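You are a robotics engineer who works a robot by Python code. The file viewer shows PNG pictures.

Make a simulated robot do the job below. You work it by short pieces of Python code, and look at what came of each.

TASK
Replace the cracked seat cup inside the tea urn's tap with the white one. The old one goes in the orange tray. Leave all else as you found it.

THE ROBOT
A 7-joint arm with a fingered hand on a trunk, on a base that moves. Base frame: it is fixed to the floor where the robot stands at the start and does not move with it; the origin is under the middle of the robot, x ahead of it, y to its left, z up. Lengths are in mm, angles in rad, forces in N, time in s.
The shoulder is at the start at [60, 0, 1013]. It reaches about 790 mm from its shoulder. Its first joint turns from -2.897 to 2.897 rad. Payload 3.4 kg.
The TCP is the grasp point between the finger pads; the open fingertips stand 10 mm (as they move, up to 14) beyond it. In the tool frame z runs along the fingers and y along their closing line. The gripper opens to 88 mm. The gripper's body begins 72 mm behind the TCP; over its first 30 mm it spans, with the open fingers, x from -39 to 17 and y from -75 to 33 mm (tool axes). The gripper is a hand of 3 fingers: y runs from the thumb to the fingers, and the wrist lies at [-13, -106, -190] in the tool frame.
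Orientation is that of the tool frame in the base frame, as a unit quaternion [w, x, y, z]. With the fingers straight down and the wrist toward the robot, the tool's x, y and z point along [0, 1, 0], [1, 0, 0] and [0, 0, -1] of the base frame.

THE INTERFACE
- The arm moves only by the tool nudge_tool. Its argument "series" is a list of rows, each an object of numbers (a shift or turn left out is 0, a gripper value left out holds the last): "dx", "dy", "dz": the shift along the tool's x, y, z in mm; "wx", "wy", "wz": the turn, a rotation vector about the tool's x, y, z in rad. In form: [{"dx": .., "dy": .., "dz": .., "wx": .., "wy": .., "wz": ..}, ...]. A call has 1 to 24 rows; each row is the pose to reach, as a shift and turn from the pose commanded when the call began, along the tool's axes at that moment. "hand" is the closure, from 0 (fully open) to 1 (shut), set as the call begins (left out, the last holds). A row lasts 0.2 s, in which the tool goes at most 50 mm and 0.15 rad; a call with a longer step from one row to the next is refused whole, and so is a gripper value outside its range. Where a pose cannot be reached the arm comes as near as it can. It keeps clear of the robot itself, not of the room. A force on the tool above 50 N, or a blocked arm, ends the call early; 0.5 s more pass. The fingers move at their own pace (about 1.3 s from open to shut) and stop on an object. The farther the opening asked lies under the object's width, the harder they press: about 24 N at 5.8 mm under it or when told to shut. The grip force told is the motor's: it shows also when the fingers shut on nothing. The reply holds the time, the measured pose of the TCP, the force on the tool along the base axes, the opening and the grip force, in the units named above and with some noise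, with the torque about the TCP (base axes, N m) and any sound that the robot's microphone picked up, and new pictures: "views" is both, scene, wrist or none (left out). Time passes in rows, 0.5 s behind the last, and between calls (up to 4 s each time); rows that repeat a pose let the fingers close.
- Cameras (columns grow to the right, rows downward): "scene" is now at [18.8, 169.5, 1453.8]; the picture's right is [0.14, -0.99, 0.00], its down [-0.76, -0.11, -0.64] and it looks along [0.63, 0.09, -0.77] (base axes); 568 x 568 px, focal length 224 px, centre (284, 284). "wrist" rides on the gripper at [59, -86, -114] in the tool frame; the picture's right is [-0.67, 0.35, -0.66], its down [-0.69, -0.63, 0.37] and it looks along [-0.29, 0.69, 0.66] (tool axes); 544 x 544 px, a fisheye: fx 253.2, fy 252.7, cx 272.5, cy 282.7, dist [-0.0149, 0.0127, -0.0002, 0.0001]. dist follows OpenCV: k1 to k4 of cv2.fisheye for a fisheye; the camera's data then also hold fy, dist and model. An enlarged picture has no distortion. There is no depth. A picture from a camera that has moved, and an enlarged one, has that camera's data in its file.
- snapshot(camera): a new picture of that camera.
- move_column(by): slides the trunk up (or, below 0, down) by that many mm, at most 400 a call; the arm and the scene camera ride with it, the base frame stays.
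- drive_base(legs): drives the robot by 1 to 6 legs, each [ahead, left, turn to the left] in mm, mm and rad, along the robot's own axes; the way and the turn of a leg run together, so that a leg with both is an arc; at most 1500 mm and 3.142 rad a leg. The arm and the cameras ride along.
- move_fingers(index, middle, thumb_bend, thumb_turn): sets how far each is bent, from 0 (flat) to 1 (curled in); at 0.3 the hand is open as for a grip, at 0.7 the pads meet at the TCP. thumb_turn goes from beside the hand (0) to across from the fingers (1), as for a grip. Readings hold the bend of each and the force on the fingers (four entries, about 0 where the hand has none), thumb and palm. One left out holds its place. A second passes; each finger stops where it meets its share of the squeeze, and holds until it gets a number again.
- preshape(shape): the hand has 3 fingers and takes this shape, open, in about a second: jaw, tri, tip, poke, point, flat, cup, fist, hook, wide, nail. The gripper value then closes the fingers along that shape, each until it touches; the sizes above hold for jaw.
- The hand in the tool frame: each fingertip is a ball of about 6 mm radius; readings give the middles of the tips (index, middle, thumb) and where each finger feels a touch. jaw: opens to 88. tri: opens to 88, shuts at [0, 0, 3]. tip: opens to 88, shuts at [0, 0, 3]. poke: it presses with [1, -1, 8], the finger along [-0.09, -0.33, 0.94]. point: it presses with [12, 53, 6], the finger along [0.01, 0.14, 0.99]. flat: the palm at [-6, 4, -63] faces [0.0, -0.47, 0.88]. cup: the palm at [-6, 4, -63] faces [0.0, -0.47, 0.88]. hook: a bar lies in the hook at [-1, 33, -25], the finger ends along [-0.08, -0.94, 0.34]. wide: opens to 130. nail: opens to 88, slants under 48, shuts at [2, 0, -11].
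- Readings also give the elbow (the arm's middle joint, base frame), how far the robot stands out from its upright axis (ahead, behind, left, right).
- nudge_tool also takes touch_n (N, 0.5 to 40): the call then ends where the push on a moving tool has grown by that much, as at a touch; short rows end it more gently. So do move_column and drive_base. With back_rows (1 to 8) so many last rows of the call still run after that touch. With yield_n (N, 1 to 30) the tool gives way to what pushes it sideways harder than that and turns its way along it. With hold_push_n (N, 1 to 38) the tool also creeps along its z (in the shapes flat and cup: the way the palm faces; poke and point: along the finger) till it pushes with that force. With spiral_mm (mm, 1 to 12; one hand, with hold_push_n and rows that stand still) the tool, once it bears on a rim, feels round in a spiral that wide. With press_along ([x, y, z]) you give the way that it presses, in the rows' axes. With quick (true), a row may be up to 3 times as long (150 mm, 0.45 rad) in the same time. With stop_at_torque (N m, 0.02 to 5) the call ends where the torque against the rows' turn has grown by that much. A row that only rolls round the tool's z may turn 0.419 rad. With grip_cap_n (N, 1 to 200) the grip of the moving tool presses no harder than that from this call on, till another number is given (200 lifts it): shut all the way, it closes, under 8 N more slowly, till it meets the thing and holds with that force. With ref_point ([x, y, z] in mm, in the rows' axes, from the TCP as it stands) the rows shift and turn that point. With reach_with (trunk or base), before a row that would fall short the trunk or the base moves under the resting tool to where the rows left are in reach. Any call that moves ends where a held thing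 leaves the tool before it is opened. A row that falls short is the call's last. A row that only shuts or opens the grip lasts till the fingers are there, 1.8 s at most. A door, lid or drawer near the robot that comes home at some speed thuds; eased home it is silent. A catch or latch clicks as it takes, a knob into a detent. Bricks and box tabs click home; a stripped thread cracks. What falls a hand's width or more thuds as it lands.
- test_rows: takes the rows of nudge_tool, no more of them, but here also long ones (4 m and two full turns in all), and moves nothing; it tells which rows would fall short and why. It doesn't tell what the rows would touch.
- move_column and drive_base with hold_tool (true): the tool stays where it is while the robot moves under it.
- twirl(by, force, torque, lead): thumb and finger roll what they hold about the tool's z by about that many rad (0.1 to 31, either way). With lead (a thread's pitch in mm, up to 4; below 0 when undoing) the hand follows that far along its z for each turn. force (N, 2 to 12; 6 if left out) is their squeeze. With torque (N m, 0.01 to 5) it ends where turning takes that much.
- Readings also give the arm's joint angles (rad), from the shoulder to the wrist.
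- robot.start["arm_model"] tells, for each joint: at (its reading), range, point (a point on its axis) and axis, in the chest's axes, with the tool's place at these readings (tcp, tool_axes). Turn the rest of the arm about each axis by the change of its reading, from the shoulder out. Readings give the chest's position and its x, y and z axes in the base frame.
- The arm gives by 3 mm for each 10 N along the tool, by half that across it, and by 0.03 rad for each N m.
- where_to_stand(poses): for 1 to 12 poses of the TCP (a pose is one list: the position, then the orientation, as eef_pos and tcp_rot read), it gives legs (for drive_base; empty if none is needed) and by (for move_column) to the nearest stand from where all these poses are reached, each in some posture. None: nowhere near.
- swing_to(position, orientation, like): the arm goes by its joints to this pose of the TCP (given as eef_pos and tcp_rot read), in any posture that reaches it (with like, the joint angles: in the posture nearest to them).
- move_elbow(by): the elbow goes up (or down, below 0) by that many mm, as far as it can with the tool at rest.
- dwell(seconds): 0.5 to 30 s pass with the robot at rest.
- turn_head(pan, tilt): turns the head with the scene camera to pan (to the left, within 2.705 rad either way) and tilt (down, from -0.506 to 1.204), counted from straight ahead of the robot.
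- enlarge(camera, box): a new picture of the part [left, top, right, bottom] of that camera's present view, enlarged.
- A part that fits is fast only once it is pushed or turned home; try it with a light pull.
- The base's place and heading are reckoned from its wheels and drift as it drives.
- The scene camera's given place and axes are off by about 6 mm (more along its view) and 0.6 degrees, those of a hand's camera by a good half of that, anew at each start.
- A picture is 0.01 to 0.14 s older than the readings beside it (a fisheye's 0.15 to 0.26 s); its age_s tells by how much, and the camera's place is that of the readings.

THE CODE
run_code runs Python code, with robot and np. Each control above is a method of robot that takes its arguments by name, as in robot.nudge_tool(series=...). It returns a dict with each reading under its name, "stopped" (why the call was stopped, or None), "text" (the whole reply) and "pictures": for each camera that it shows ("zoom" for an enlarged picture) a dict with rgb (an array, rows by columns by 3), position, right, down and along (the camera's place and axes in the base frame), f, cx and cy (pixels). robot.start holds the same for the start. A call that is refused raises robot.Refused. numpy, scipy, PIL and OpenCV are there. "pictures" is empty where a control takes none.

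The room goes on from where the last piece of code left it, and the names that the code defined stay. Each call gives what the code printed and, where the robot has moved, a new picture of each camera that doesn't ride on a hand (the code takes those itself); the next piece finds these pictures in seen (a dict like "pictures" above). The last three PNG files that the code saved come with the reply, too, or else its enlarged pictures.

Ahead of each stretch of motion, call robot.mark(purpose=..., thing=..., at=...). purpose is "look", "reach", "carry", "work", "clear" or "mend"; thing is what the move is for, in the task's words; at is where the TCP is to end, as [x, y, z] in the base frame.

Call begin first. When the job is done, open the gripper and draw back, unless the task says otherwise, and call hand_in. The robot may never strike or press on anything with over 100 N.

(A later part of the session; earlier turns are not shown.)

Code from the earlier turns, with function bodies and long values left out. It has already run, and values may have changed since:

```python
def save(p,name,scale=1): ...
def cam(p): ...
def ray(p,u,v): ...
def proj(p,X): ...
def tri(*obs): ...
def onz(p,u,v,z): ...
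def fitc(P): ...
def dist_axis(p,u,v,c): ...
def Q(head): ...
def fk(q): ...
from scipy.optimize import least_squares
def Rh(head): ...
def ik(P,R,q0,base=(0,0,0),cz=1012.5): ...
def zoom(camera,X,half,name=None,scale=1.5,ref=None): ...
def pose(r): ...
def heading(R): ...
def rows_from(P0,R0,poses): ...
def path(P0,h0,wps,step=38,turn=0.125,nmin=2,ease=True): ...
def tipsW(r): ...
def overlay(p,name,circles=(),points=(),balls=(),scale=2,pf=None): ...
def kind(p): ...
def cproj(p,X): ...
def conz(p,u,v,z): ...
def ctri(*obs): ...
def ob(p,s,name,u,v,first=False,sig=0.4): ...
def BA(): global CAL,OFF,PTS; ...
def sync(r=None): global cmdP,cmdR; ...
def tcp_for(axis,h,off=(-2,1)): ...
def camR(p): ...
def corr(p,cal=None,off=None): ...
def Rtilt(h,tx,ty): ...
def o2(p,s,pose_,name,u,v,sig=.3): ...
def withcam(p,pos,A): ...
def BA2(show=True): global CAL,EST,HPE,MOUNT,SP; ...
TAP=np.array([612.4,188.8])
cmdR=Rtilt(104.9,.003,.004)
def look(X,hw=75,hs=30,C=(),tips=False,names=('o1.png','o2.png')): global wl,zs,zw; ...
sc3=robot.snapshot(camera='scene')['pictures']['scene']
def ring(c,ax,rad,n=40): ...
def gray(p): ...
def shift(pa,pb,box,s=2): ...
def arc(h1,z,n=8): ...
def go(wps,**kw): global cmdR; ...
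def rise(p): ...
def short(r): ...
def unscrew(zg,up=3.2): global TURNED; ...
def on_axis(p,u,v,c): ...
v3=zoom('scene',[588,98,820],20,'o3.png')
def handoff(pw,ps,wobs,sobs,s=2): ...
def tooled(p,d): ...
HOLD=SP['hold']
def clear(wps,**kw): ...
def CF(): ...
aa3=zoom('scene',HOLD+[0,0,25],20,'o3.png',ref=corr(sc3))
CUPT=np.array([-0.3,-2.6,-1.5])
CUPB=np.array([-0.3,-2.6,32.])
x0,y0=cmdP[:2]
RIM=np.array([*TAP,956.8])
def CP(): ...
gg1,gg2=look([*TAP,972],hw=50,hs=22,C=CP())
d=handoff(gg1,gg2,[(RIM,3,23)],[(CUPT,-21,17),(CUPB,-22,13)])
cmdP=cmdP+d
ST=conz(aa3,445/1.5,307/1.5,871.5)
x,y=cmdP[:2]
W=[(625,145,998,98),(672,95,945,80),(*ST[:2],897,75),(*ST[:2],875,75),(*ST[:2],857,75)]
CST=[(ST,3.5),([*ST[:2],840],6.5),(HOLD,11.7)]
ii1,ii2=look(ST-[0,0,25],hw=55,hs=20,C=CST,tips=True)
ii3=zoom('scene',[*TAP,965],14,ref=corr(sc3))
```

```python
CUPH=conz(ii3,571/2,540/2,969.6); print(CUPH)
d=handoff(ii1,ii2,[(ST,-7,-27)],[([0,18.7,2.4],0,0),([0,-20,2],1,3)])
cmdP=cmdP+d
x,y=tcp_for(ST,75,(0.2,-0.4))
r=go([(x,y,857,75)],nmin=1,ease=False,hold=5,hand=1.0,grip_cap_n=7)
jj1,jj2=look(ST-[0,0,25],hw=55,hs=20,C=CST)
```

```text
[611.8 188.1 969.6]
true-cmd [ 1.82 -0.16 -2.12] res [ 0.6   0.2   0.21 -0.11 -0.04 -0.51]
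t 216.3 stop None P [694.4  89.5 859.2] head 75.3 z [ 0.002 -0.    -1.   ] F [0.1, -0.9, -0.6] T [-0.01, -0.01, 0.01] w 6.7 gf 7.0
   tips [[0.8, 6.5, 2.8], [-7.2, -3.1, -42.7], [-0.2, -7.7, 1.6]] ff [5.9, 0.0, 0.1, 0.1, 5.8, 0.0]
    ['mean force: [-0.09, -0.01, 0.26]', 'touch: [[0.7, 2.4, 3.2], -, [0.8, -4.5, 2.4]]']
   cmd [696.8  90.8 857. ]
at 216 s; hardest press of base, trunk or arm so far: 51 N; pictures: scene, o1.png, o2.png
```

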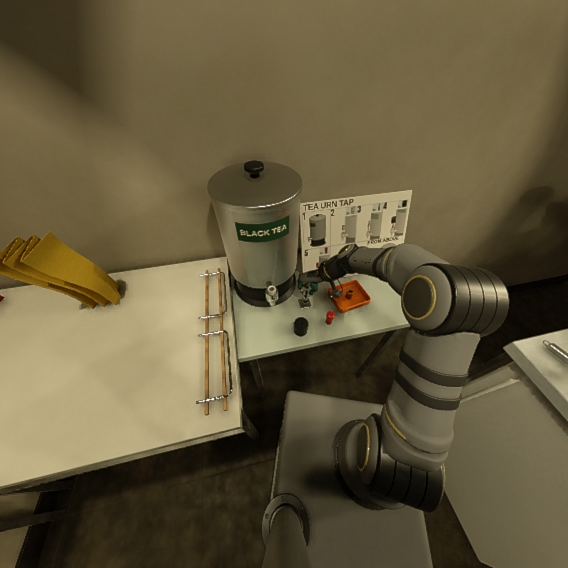

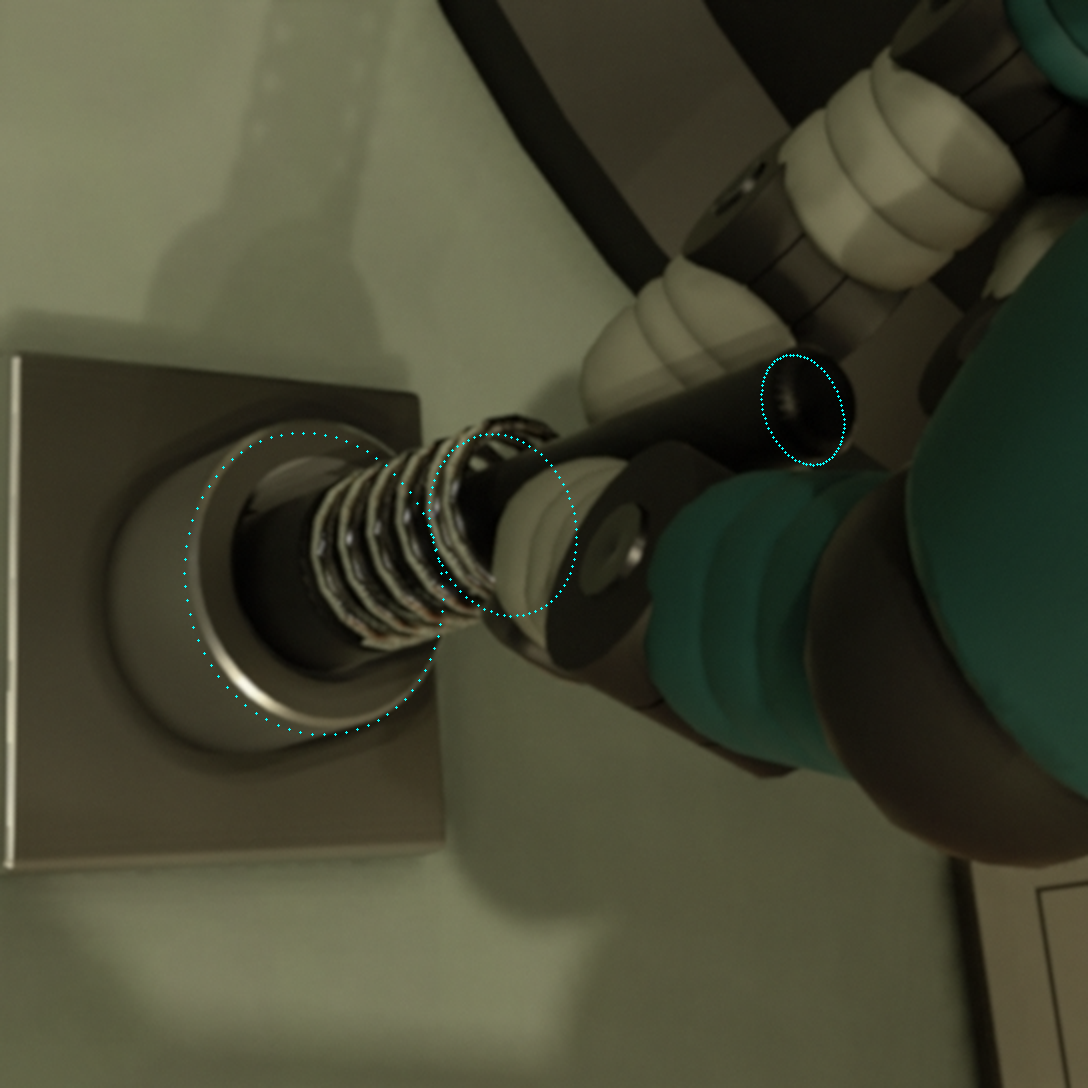

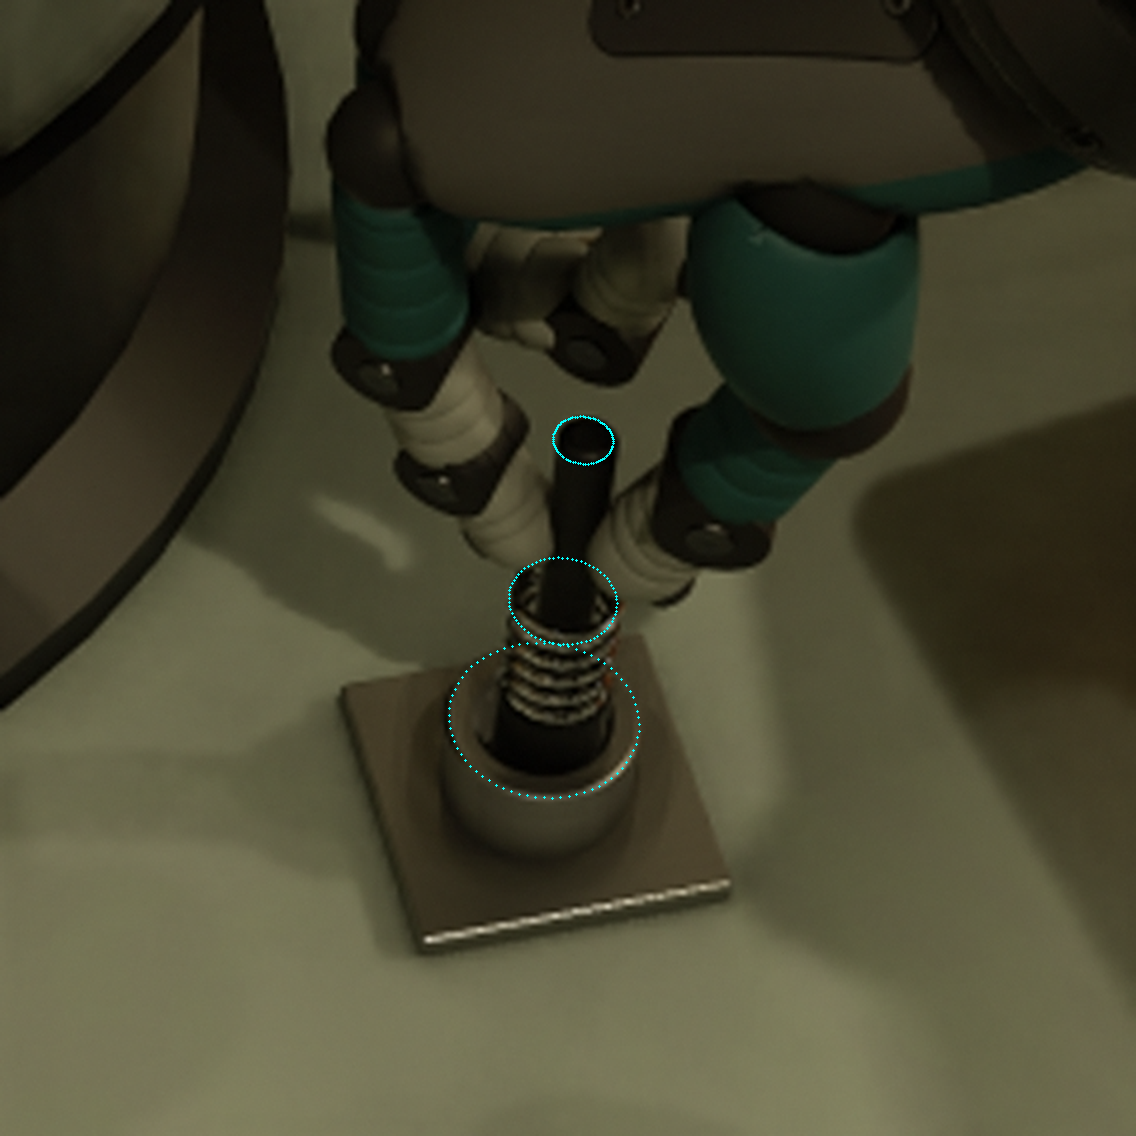

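```python
FOOT=np.array([0.2,-0.5,53.]); TOPS=np.array([0.2,-0.5,-15.3])
x0,y0=cmdP[:2]; x,y=tcp_for(CUPH,105,FOOT[:2])
robot.mark(purpose='carry',thing="tap's stem",at=[x,y,1003])
W=[(x0,y0,872,75),(x0,y0,895,75),(670,96,975,81),(622,145,1048,98),(x,y,1048,105),(x,y,1030,105)]
clear(W,step=24)
r=go(W,step=24)
def CF(): return [(cmdP+cmdR@FOOT,6.7),(cmdP+cmdR@TOPS,3.5),(CUPH,7.5),(CUPH,11.6)]
kk1,kk2=look([*TAP,1003],hw=55,hs=22,C=CF())
kk3=zoom('wrist',[*TAP,975],25,ref=corr(wl)); kk3['tool']=wl['tool']; overlay(kk3,'o3.png',circles=CF(),pf=cproj)
```

```text
rows 14 urn clearance {'flange': 21.5, 'body': 15.4, 'knuckle': 16.6}
t 219.7 stop None P [ 608.   188.6 1030.7] head 105.4 z [-0.004  0.001 -1.   ] F [-0.2, -0.1, -0.5] T [0.02, -0.05, 0.01] w 6.3 gf 6.6
   tips [[1.7, 7.6, 2.8], [-7.3, -2.0, -50.4], [0.9, -9.0, 1.7]] ff [5.9, 0.1, 0.0, 0.0, 5.9, 0.0]
    ['touch: [[0.6, 2.7, 2.9], -, [0.8, -3.7, 1.4]]']
   cmd [ 611.9  188.6 1030. ]
at 220 s; hardest press of base, trunk or arm so far: 51 N; pictures: scene, o1.png, o2.png, o3.png
```

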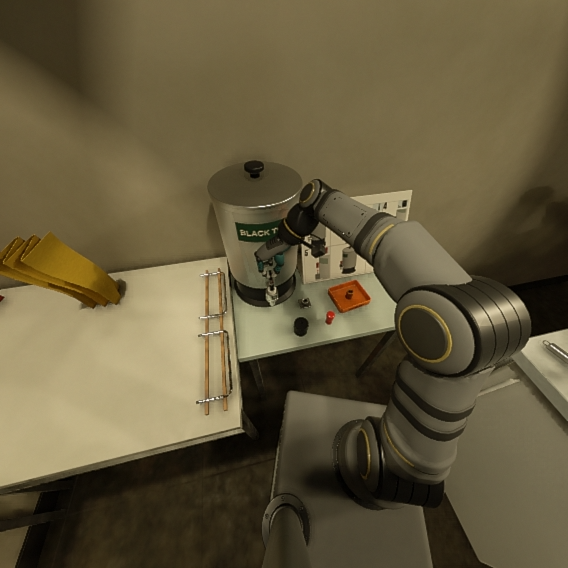

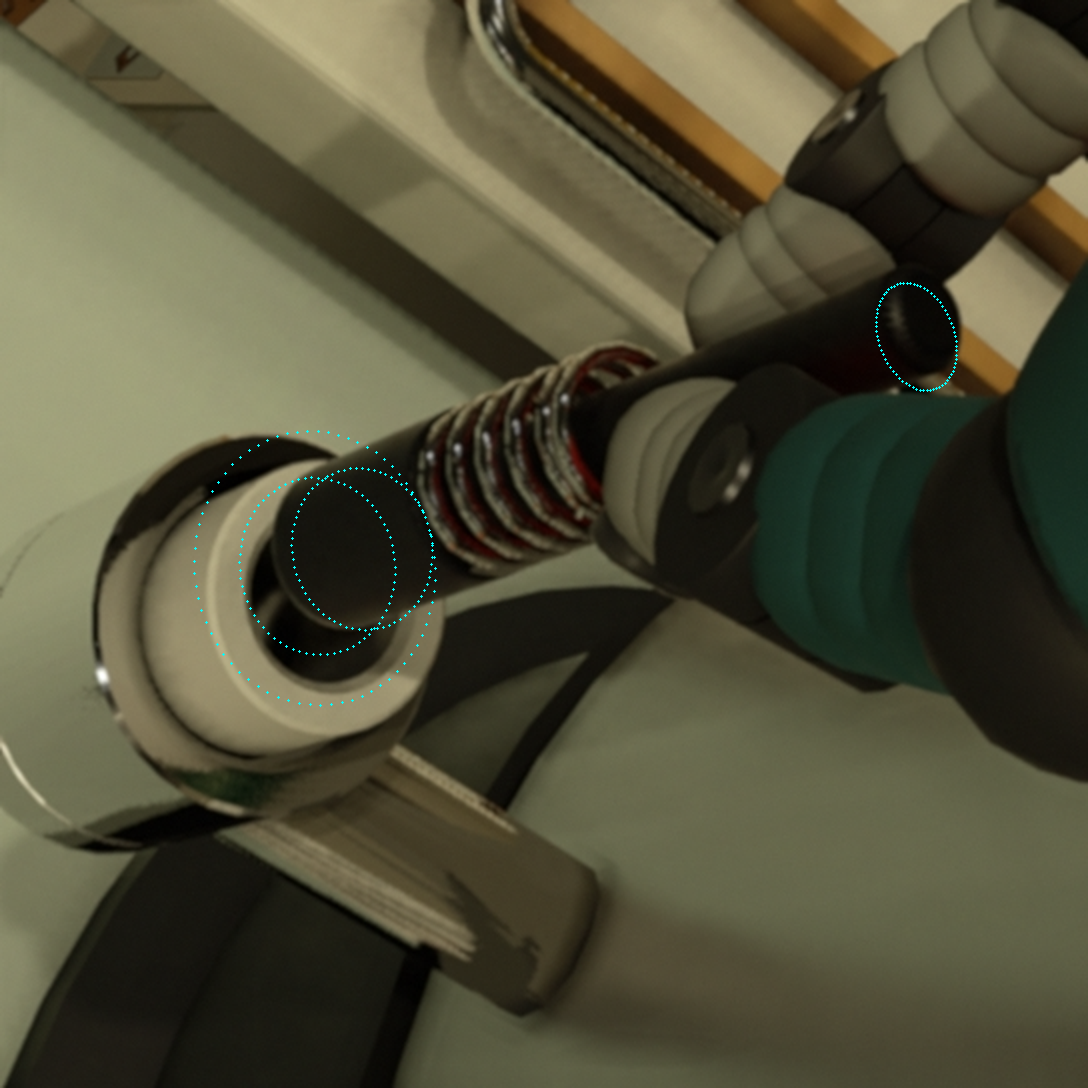

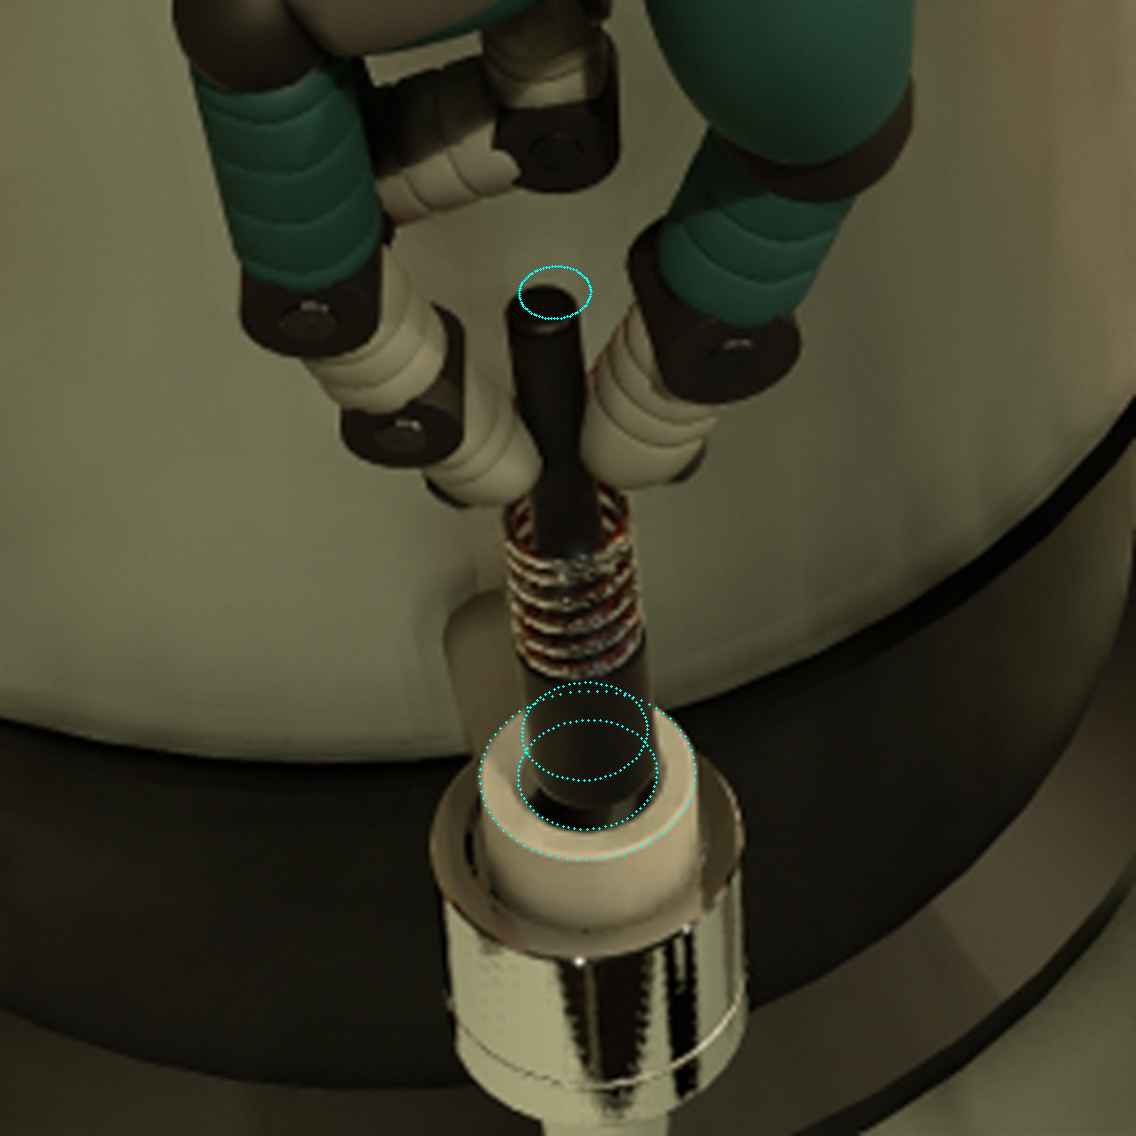

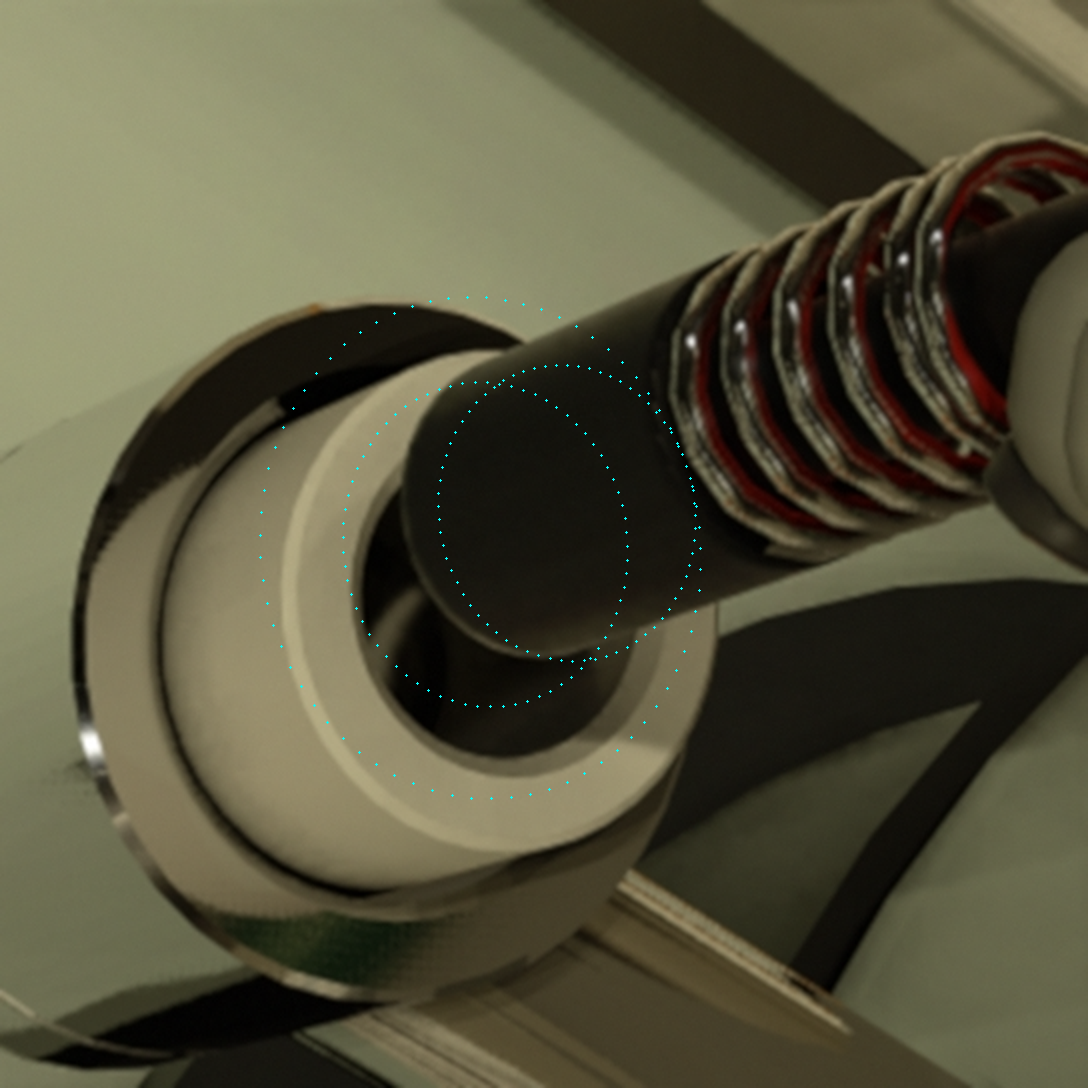

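```python
dF=handoff(kk3,kk2,[(CUPH,53,56)],[(FOOT,8,28)])
dH=handoff(kk3,kk2,[(CUPH,19,52)],[])
def heldoff(pw,ps,Xt,dw,ds,dH,s=2):
    P,R=pw['tool']; X=P+R@Xt
    def f(d):
        return np.r_[(cproj(pw,X+d-dH)-cproj(pw,X)-np.array(dw)/s)*160/pw['f'],(cproj(ps,X+d)-cproj(ps,X)-np.array(ds)/s)*580/ps['f']]
    sol=least_squares(f,np.zeros(3)); print(np.round(sol.x,2),np.round(sol.fun,2)); return sol.x
dT=heldoff(kk1,kk2,TOPS,(3,-16),(-12,18),dH)
dF2=heldoff(kk3,kk2,FOOT,(-34,-4),(8,28),dH)
```

```text
true-cmd [-4.1  -1.38  0.98] res [ 0.32 -0.09 -0.28 -0.27]
true-cmd [-2.41  0.82 -0.07] res [-0.01 -0.02]
[-3.48  0.51  1.18] [-0.1  -0.01 -0.04 -0.1 ]
[-4.1  -1.44  0.99] [-0.34  0.03 -0.21 -0.26]
at 220 s; hardest press of base, trunk or arm so far: 51 N; pictures: none, as the robot has not moved
```

```python
cmdP=cmdP+dH; FOOT=FOOT+cmdR.T@(dF2-dH); TOPS=TOPS+cmdR.T@(dT-dH); print(FOOT,TOPS)
x,y=tcp_for(CUPH,105,FOOT[:2])
r=go([(x,y,969.6+FOOT[2]+3,105)],nmin=2,ease=False)
ll1,ll2=look([*TAP,978],hw=25,hs=14,C=CF())
```

```text
[ 2.42248866 -2.24728038 51.93678557] [  1.31609245  -0.52090407 -16.54847517]
t 220.5 stop None P [ 613.1  189.5 1026.3] head 105.4 z [-0.002 -0.    -1.   ] F [-0.8, 0.6, -0.5] T [0.01, 0.02, 0.03] w 6.3 gf 6.9
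   tips [[1.7, 7.6, 2.8], [-7.3, -2.0, -50.4], [2.0, -8.0, 1.9]] ff [5.7, 0.0, 0.0, 0.0, 5.8, 0.0]
    ['touch: [[2.3, 2.6, 2.8], -, [2.5, -5.3, 3.3]]']
   cmd [ 613.6  190.9 1024.5]
at 220 s; hardest press of base, trunk or arm so far: 51 N; pictures: scene, o1.png, o2.png
```

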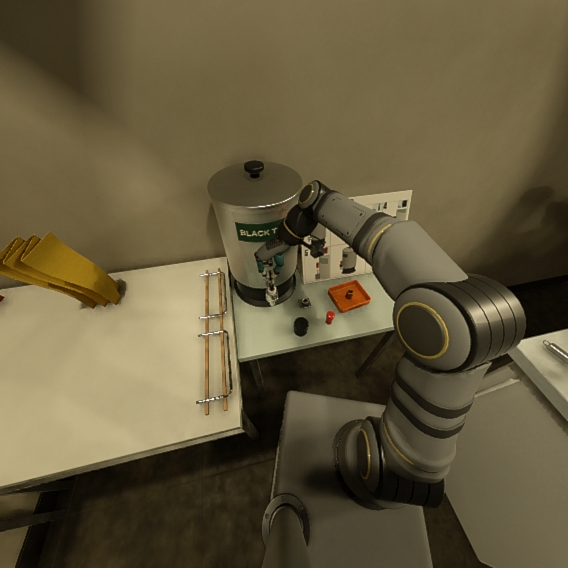

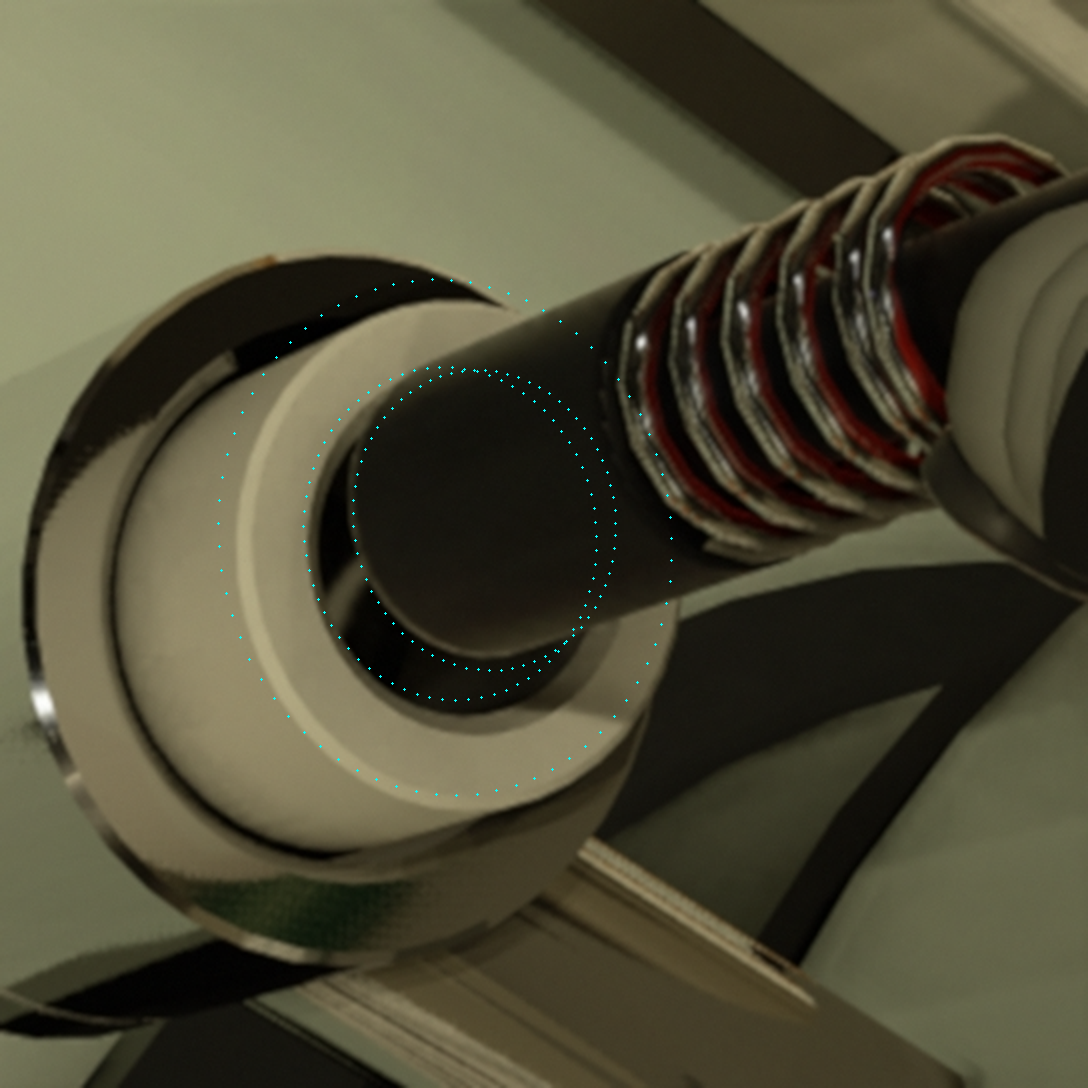

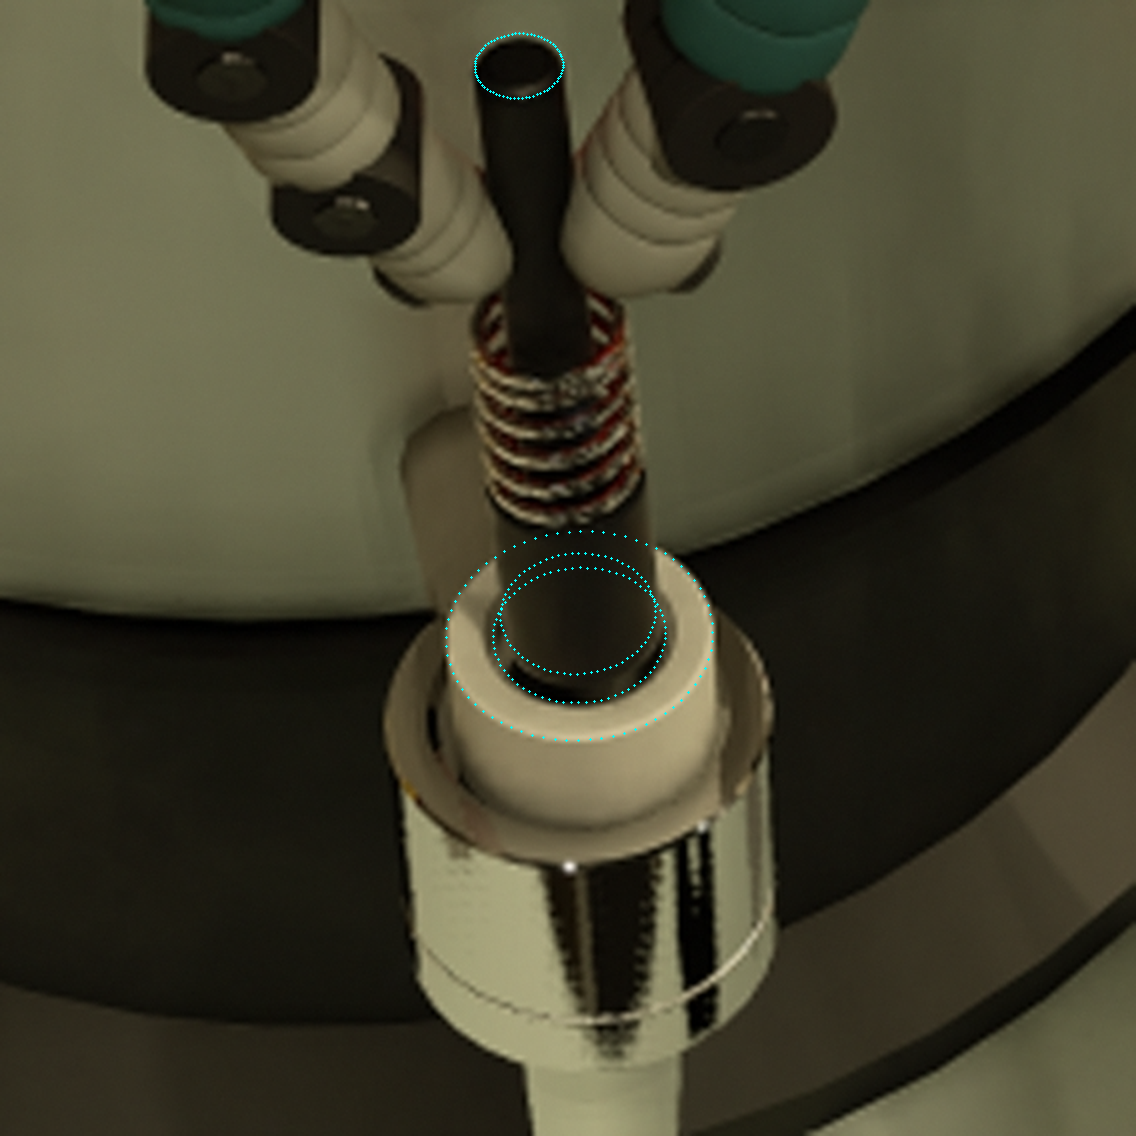

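```python
dF=handoff(ll1,ll2,[(CUPH,18,29)],[(FOOT,-1,12)])
x,y=cmdP[:2]-dF[:2]
r=go([(x,y,1023.8,105),(x,y,1016,105),(x-0.4,y-0.6,997,105)],step=2.4,ease=False,touch_n=2.0)
mm1,mm2=look([*TAP,990],hw=55,hs=22,C=[([*TAP,1018.2],3.5),([*TAP,987],6.5),(CUPH,11.6)])
```

```text
true-cmd [-1.67 -0.2   0.49] res [ 0.04 -0.03 -0.04 -0.03]
t 223.6 stop stopped in row 12: the force on the tool changed by as much as was asked; the commanded pose now lies on the row's line, as far along as the tool got P [ 613.6  189.7 1002.8] head 105.3 z [-0.002 -0.    -1.   ] F [0.4, -0.2, 0.2] T [0.02, -0.01, -0.01] w 6.5 gf 6.9
   tips [[1.7, 7.6, 2.8], [-7.3, -2.0, -50.4], [2.0, -8.0, 1.9]] ff [6.3, 0.0, 0.0, 0.0, 6.4, 0.0]
    ['touch: [[3.0, 3.1, 3.6], -, [1.5, -3.6, 1.9]]', "stopped in row 12: the force on the tool changed by as much as was asked; the commanded pose now lies on the row's line, as far along as the tool got"]
   cmd [ 615.   190.8 1002.7]
at 224 s; hardest press of base, trunk or arm so far: 51 N; pictures: scene, o1.png, o2.png
```

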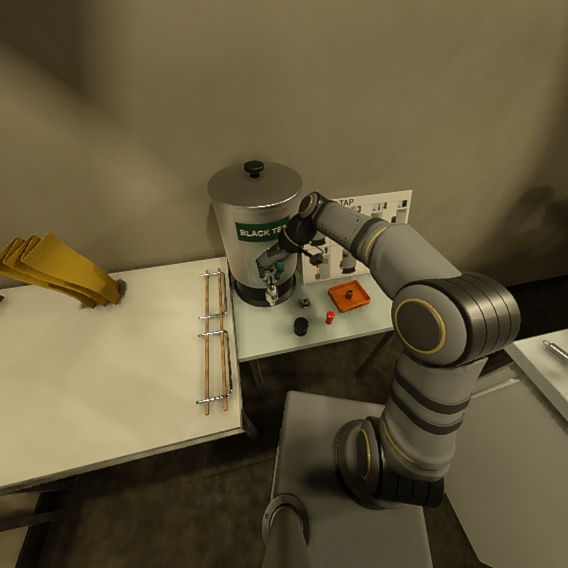

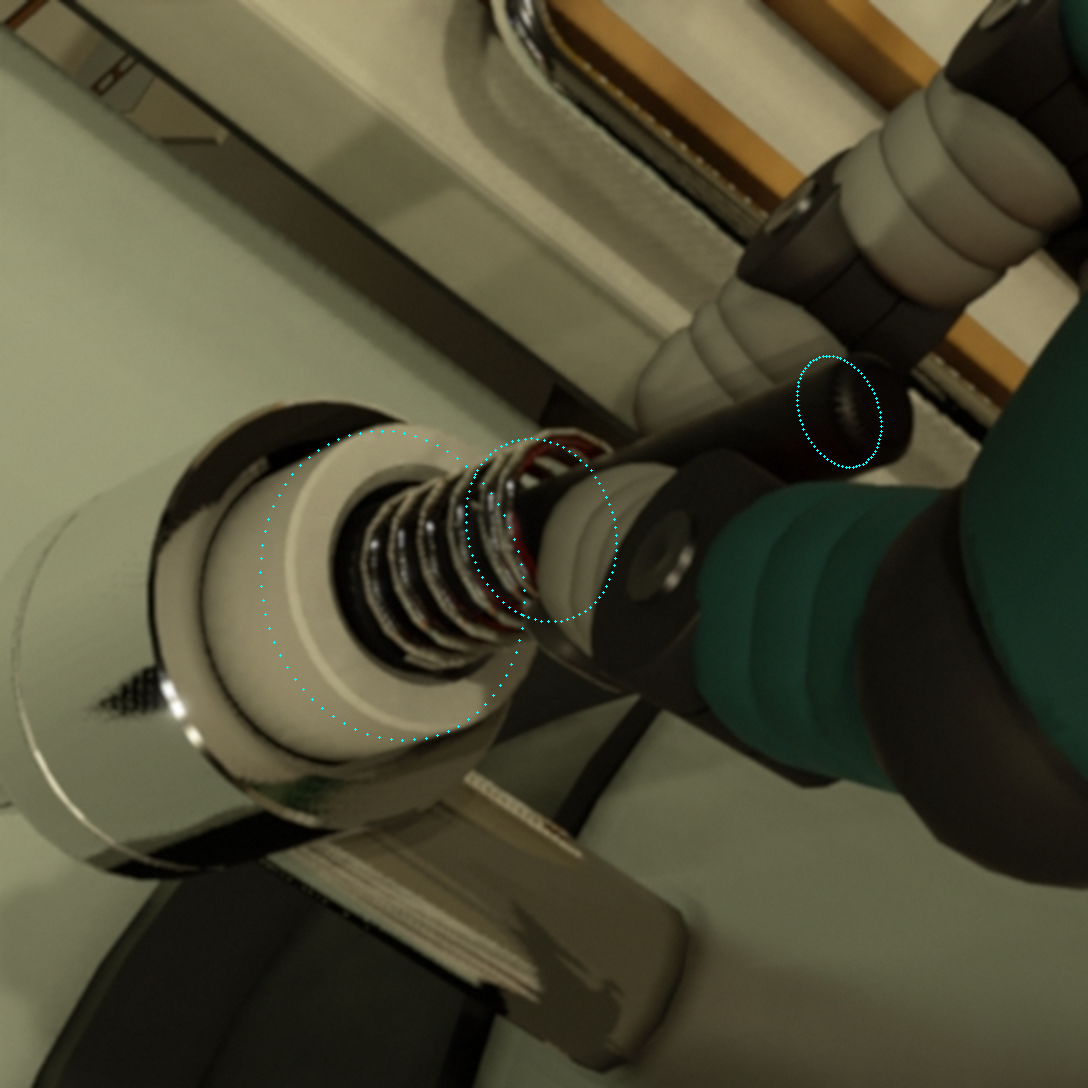

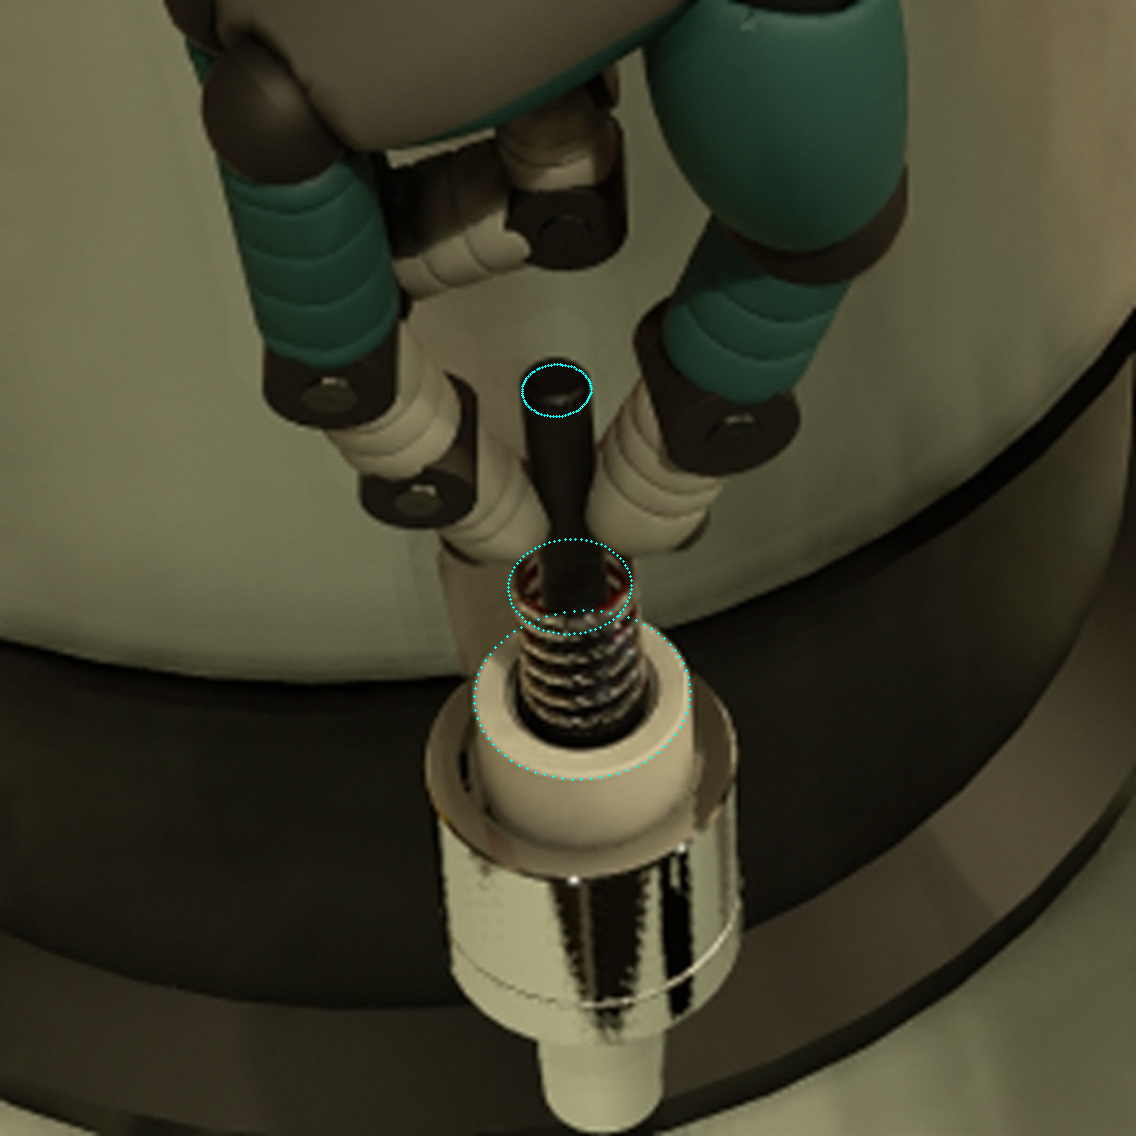

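```python
BT=conz(v3,489/1.5,377/1.5,845.3); print(BT)
x0,y0=cmdP[:2]
robot.mark(purpose='clear',thing="tap's stem",at=[x0,y0,1042])
r=go([(x0,y0,1042,105)],step=22,pre=2,hand=0.33)
cmdP=cmdP+np.array([-1,-1,0])
x,y=tcp_for(BT,105,(1.2,0))
W=[(603,140,1038,105),(x+2,y+3,970,105),(x,y,885,105),(x,y,855,105),(x,y,833,105)]
clear(W,step=32)
robot.mark(purpose='reach',thing="tap's black bonnet",at=[x,y,833])
r=go(W,step=32)
CBT=[(BT,22.7),(BT,5),(BT-[0,0,45],22.7)]
nn1,nn2=look(BT-[0,0,15],hw=75,hs=25,C=CBT,tips=True)
nn3=zoom('scene',[*TAP,990],18,ref=corr(robot.snapshot(camera='scene')['pictures']['scene'])); overlay(nn3,'o3.png',circles=[([*TAP,1018.2],3.5),(CUPH,11.6),(RIM,16.8)],pf=cproj)
```

```text
[587.9  95.9 845.3]
t 226.9 stop None P [ 615.3  189.7 1042.1] head 105.3 z [-0.002 -0.    -1.   ] F [0.2, 0.6, 0.6] T [-0.02, -0.03, 0.0] w 58.5 gf 0.0
   tips [[0.2, 34.5, 2.8], [-7.2, -3.0, -40.8], [0.1, -35.4, 2.7]] ff [0.1, 0.1, 0.0, 0.1, 0.0, 0.0]
   cmd [ 615.   190.8 1042. ]
rows 11 urn clearance {'flange': 29.3, 'body': 18.8, 'knuckle': 43.2}
t 229.5 stop None P [591.1  95.7 834.7] head 104.8 z [-0.004 -0.002 -1.   ] F [-1.4, 0.6, 0.1] T [0.01, -0.02, -0.01] w 58.5 gf 0.1
   tips [[0.2, 34.5, 2.8], [-7.2, -3.0, -40.8], [0.1, -35.4, 2.7]] ff [0.0, 0.0, 0.1, 0.0, 0.0, 0.0]
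   cmd [589.1  96.2 833. ]
at 230 s; hardest press of base, trunk or arm so far: 51 N; pictures: scene, o1.png, o2.png, o3.png
```

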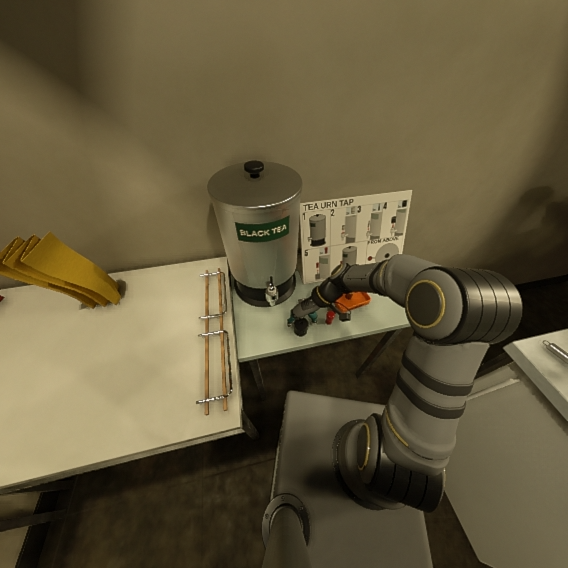

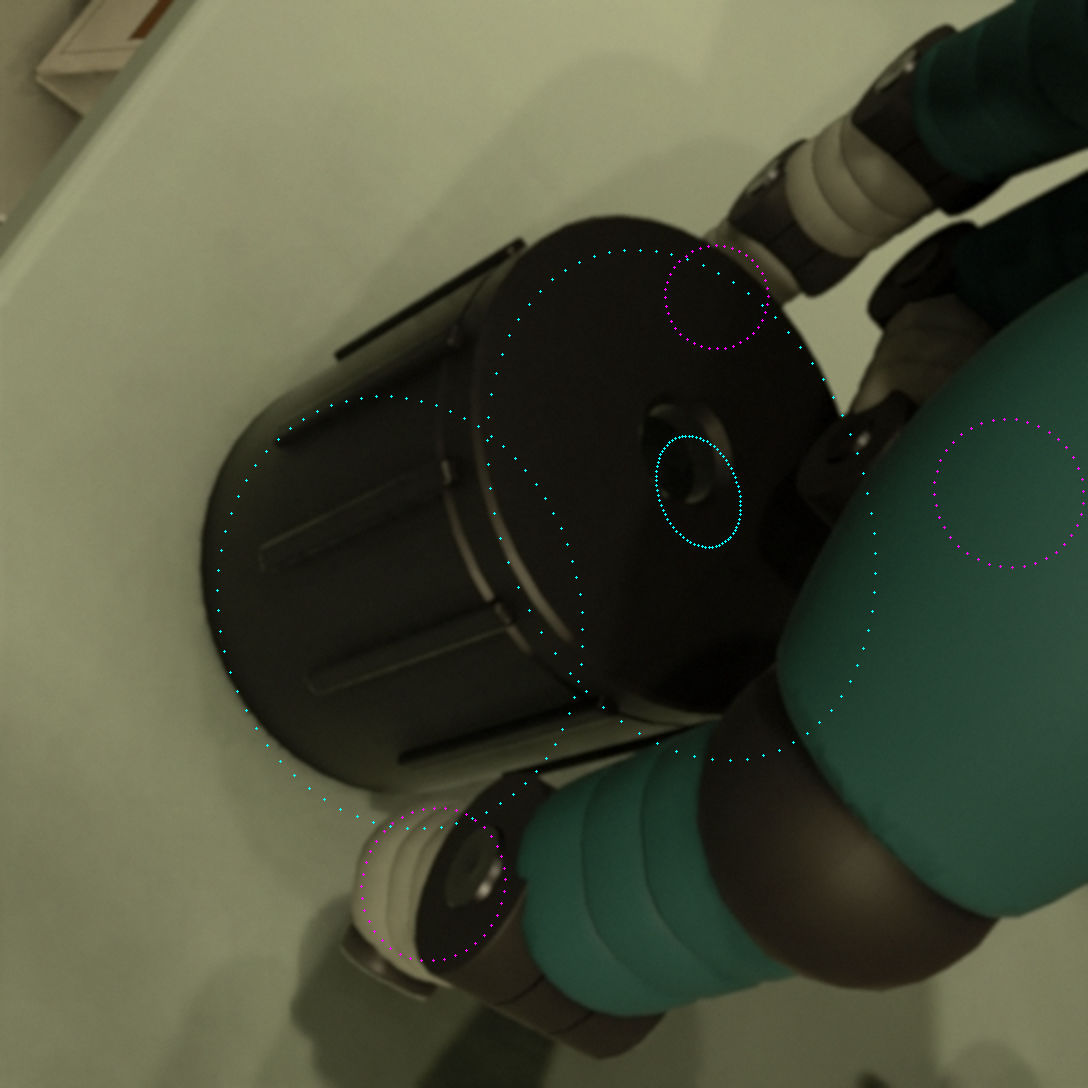

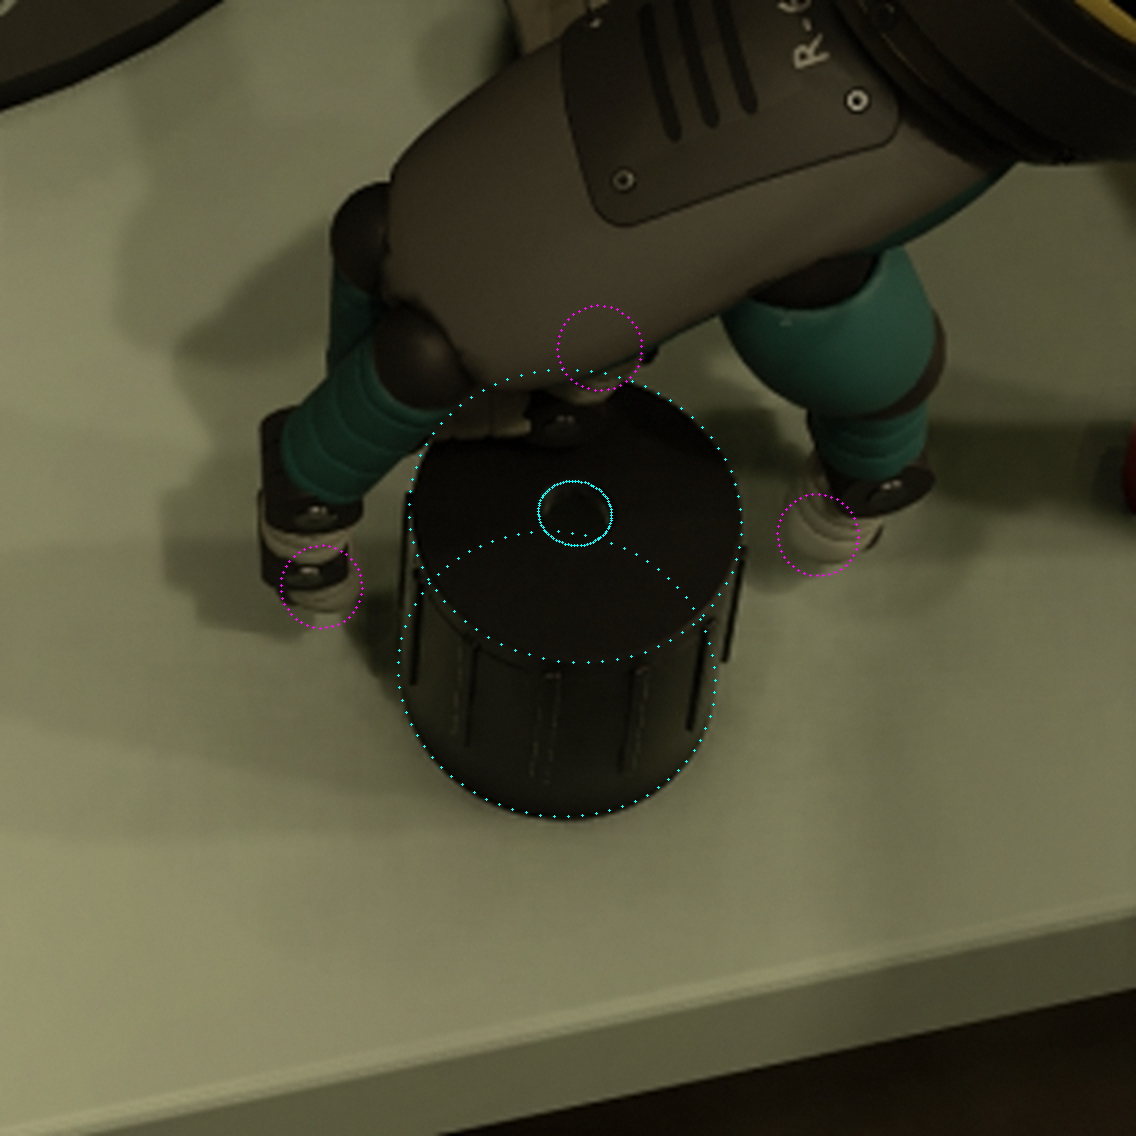

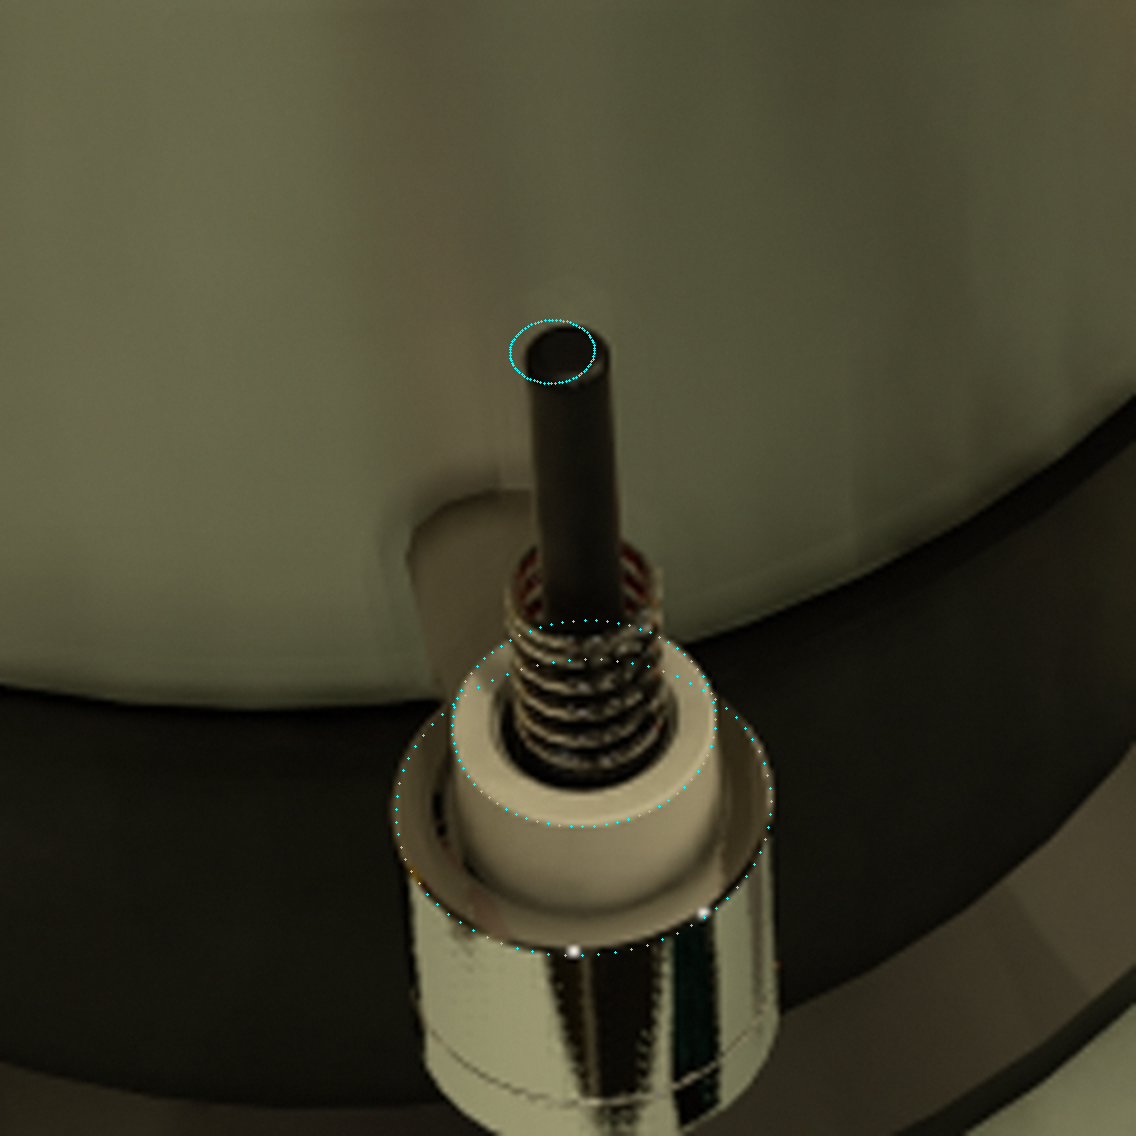

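```python
STIP=conz(nn3,568/2,356/2,1018.2); print(STIP)
d=handoff(nn1,nn2,[(BT,-13,-37)],[([0,34.5,2.8],2,-14),([0,-35.4,2.7],7,-12)])
cmdP=cmdP+d
x,y=tcp_for(BT,105,(0.9,-0.8))
r=go([(x,y,833,105)],nmin=1,ease=False,hold=5,hand=1.0,grip_cap_n=12)
oo1,oo2=look(BT-[0,0,15],hw=75,hs=25,C=CBT)
```

```text
[ 612.1  187.4 1018.2]
true-cmd [ 3.01 -0.41 -1.1 ] res [ 0.4   0.3   0.5  -0.11 -0.48 -0.35]
t 231.3 stop None P [588.6  96.9 834.7] head 104.8 z [-0.002 -0.002 -1.   ] F [-1.2, -0.1, 0.1] T [0.05, -0.04, 0.03] w 36.1 gf 11.9
   tips [[0.3, 23.8, 3.4], [-7.4, -2.9, -45.7], [-0.3, -26.6, 3.2]] ff [11.2, 0.0, 0.0, 0.1, 11.0, 0.1]
    ['mean force: [0.15, 0.05, -0.08]', 'touch: [[0.6, 20.8, 4.0], -, [-0.5, -23.0, 3.5]]']
   cmd [588.6  96.9 833. ]
at 231 s; hardest press of base, trunk or arm so far: 51 N; pictures: scene, o1.png, o2.png
```

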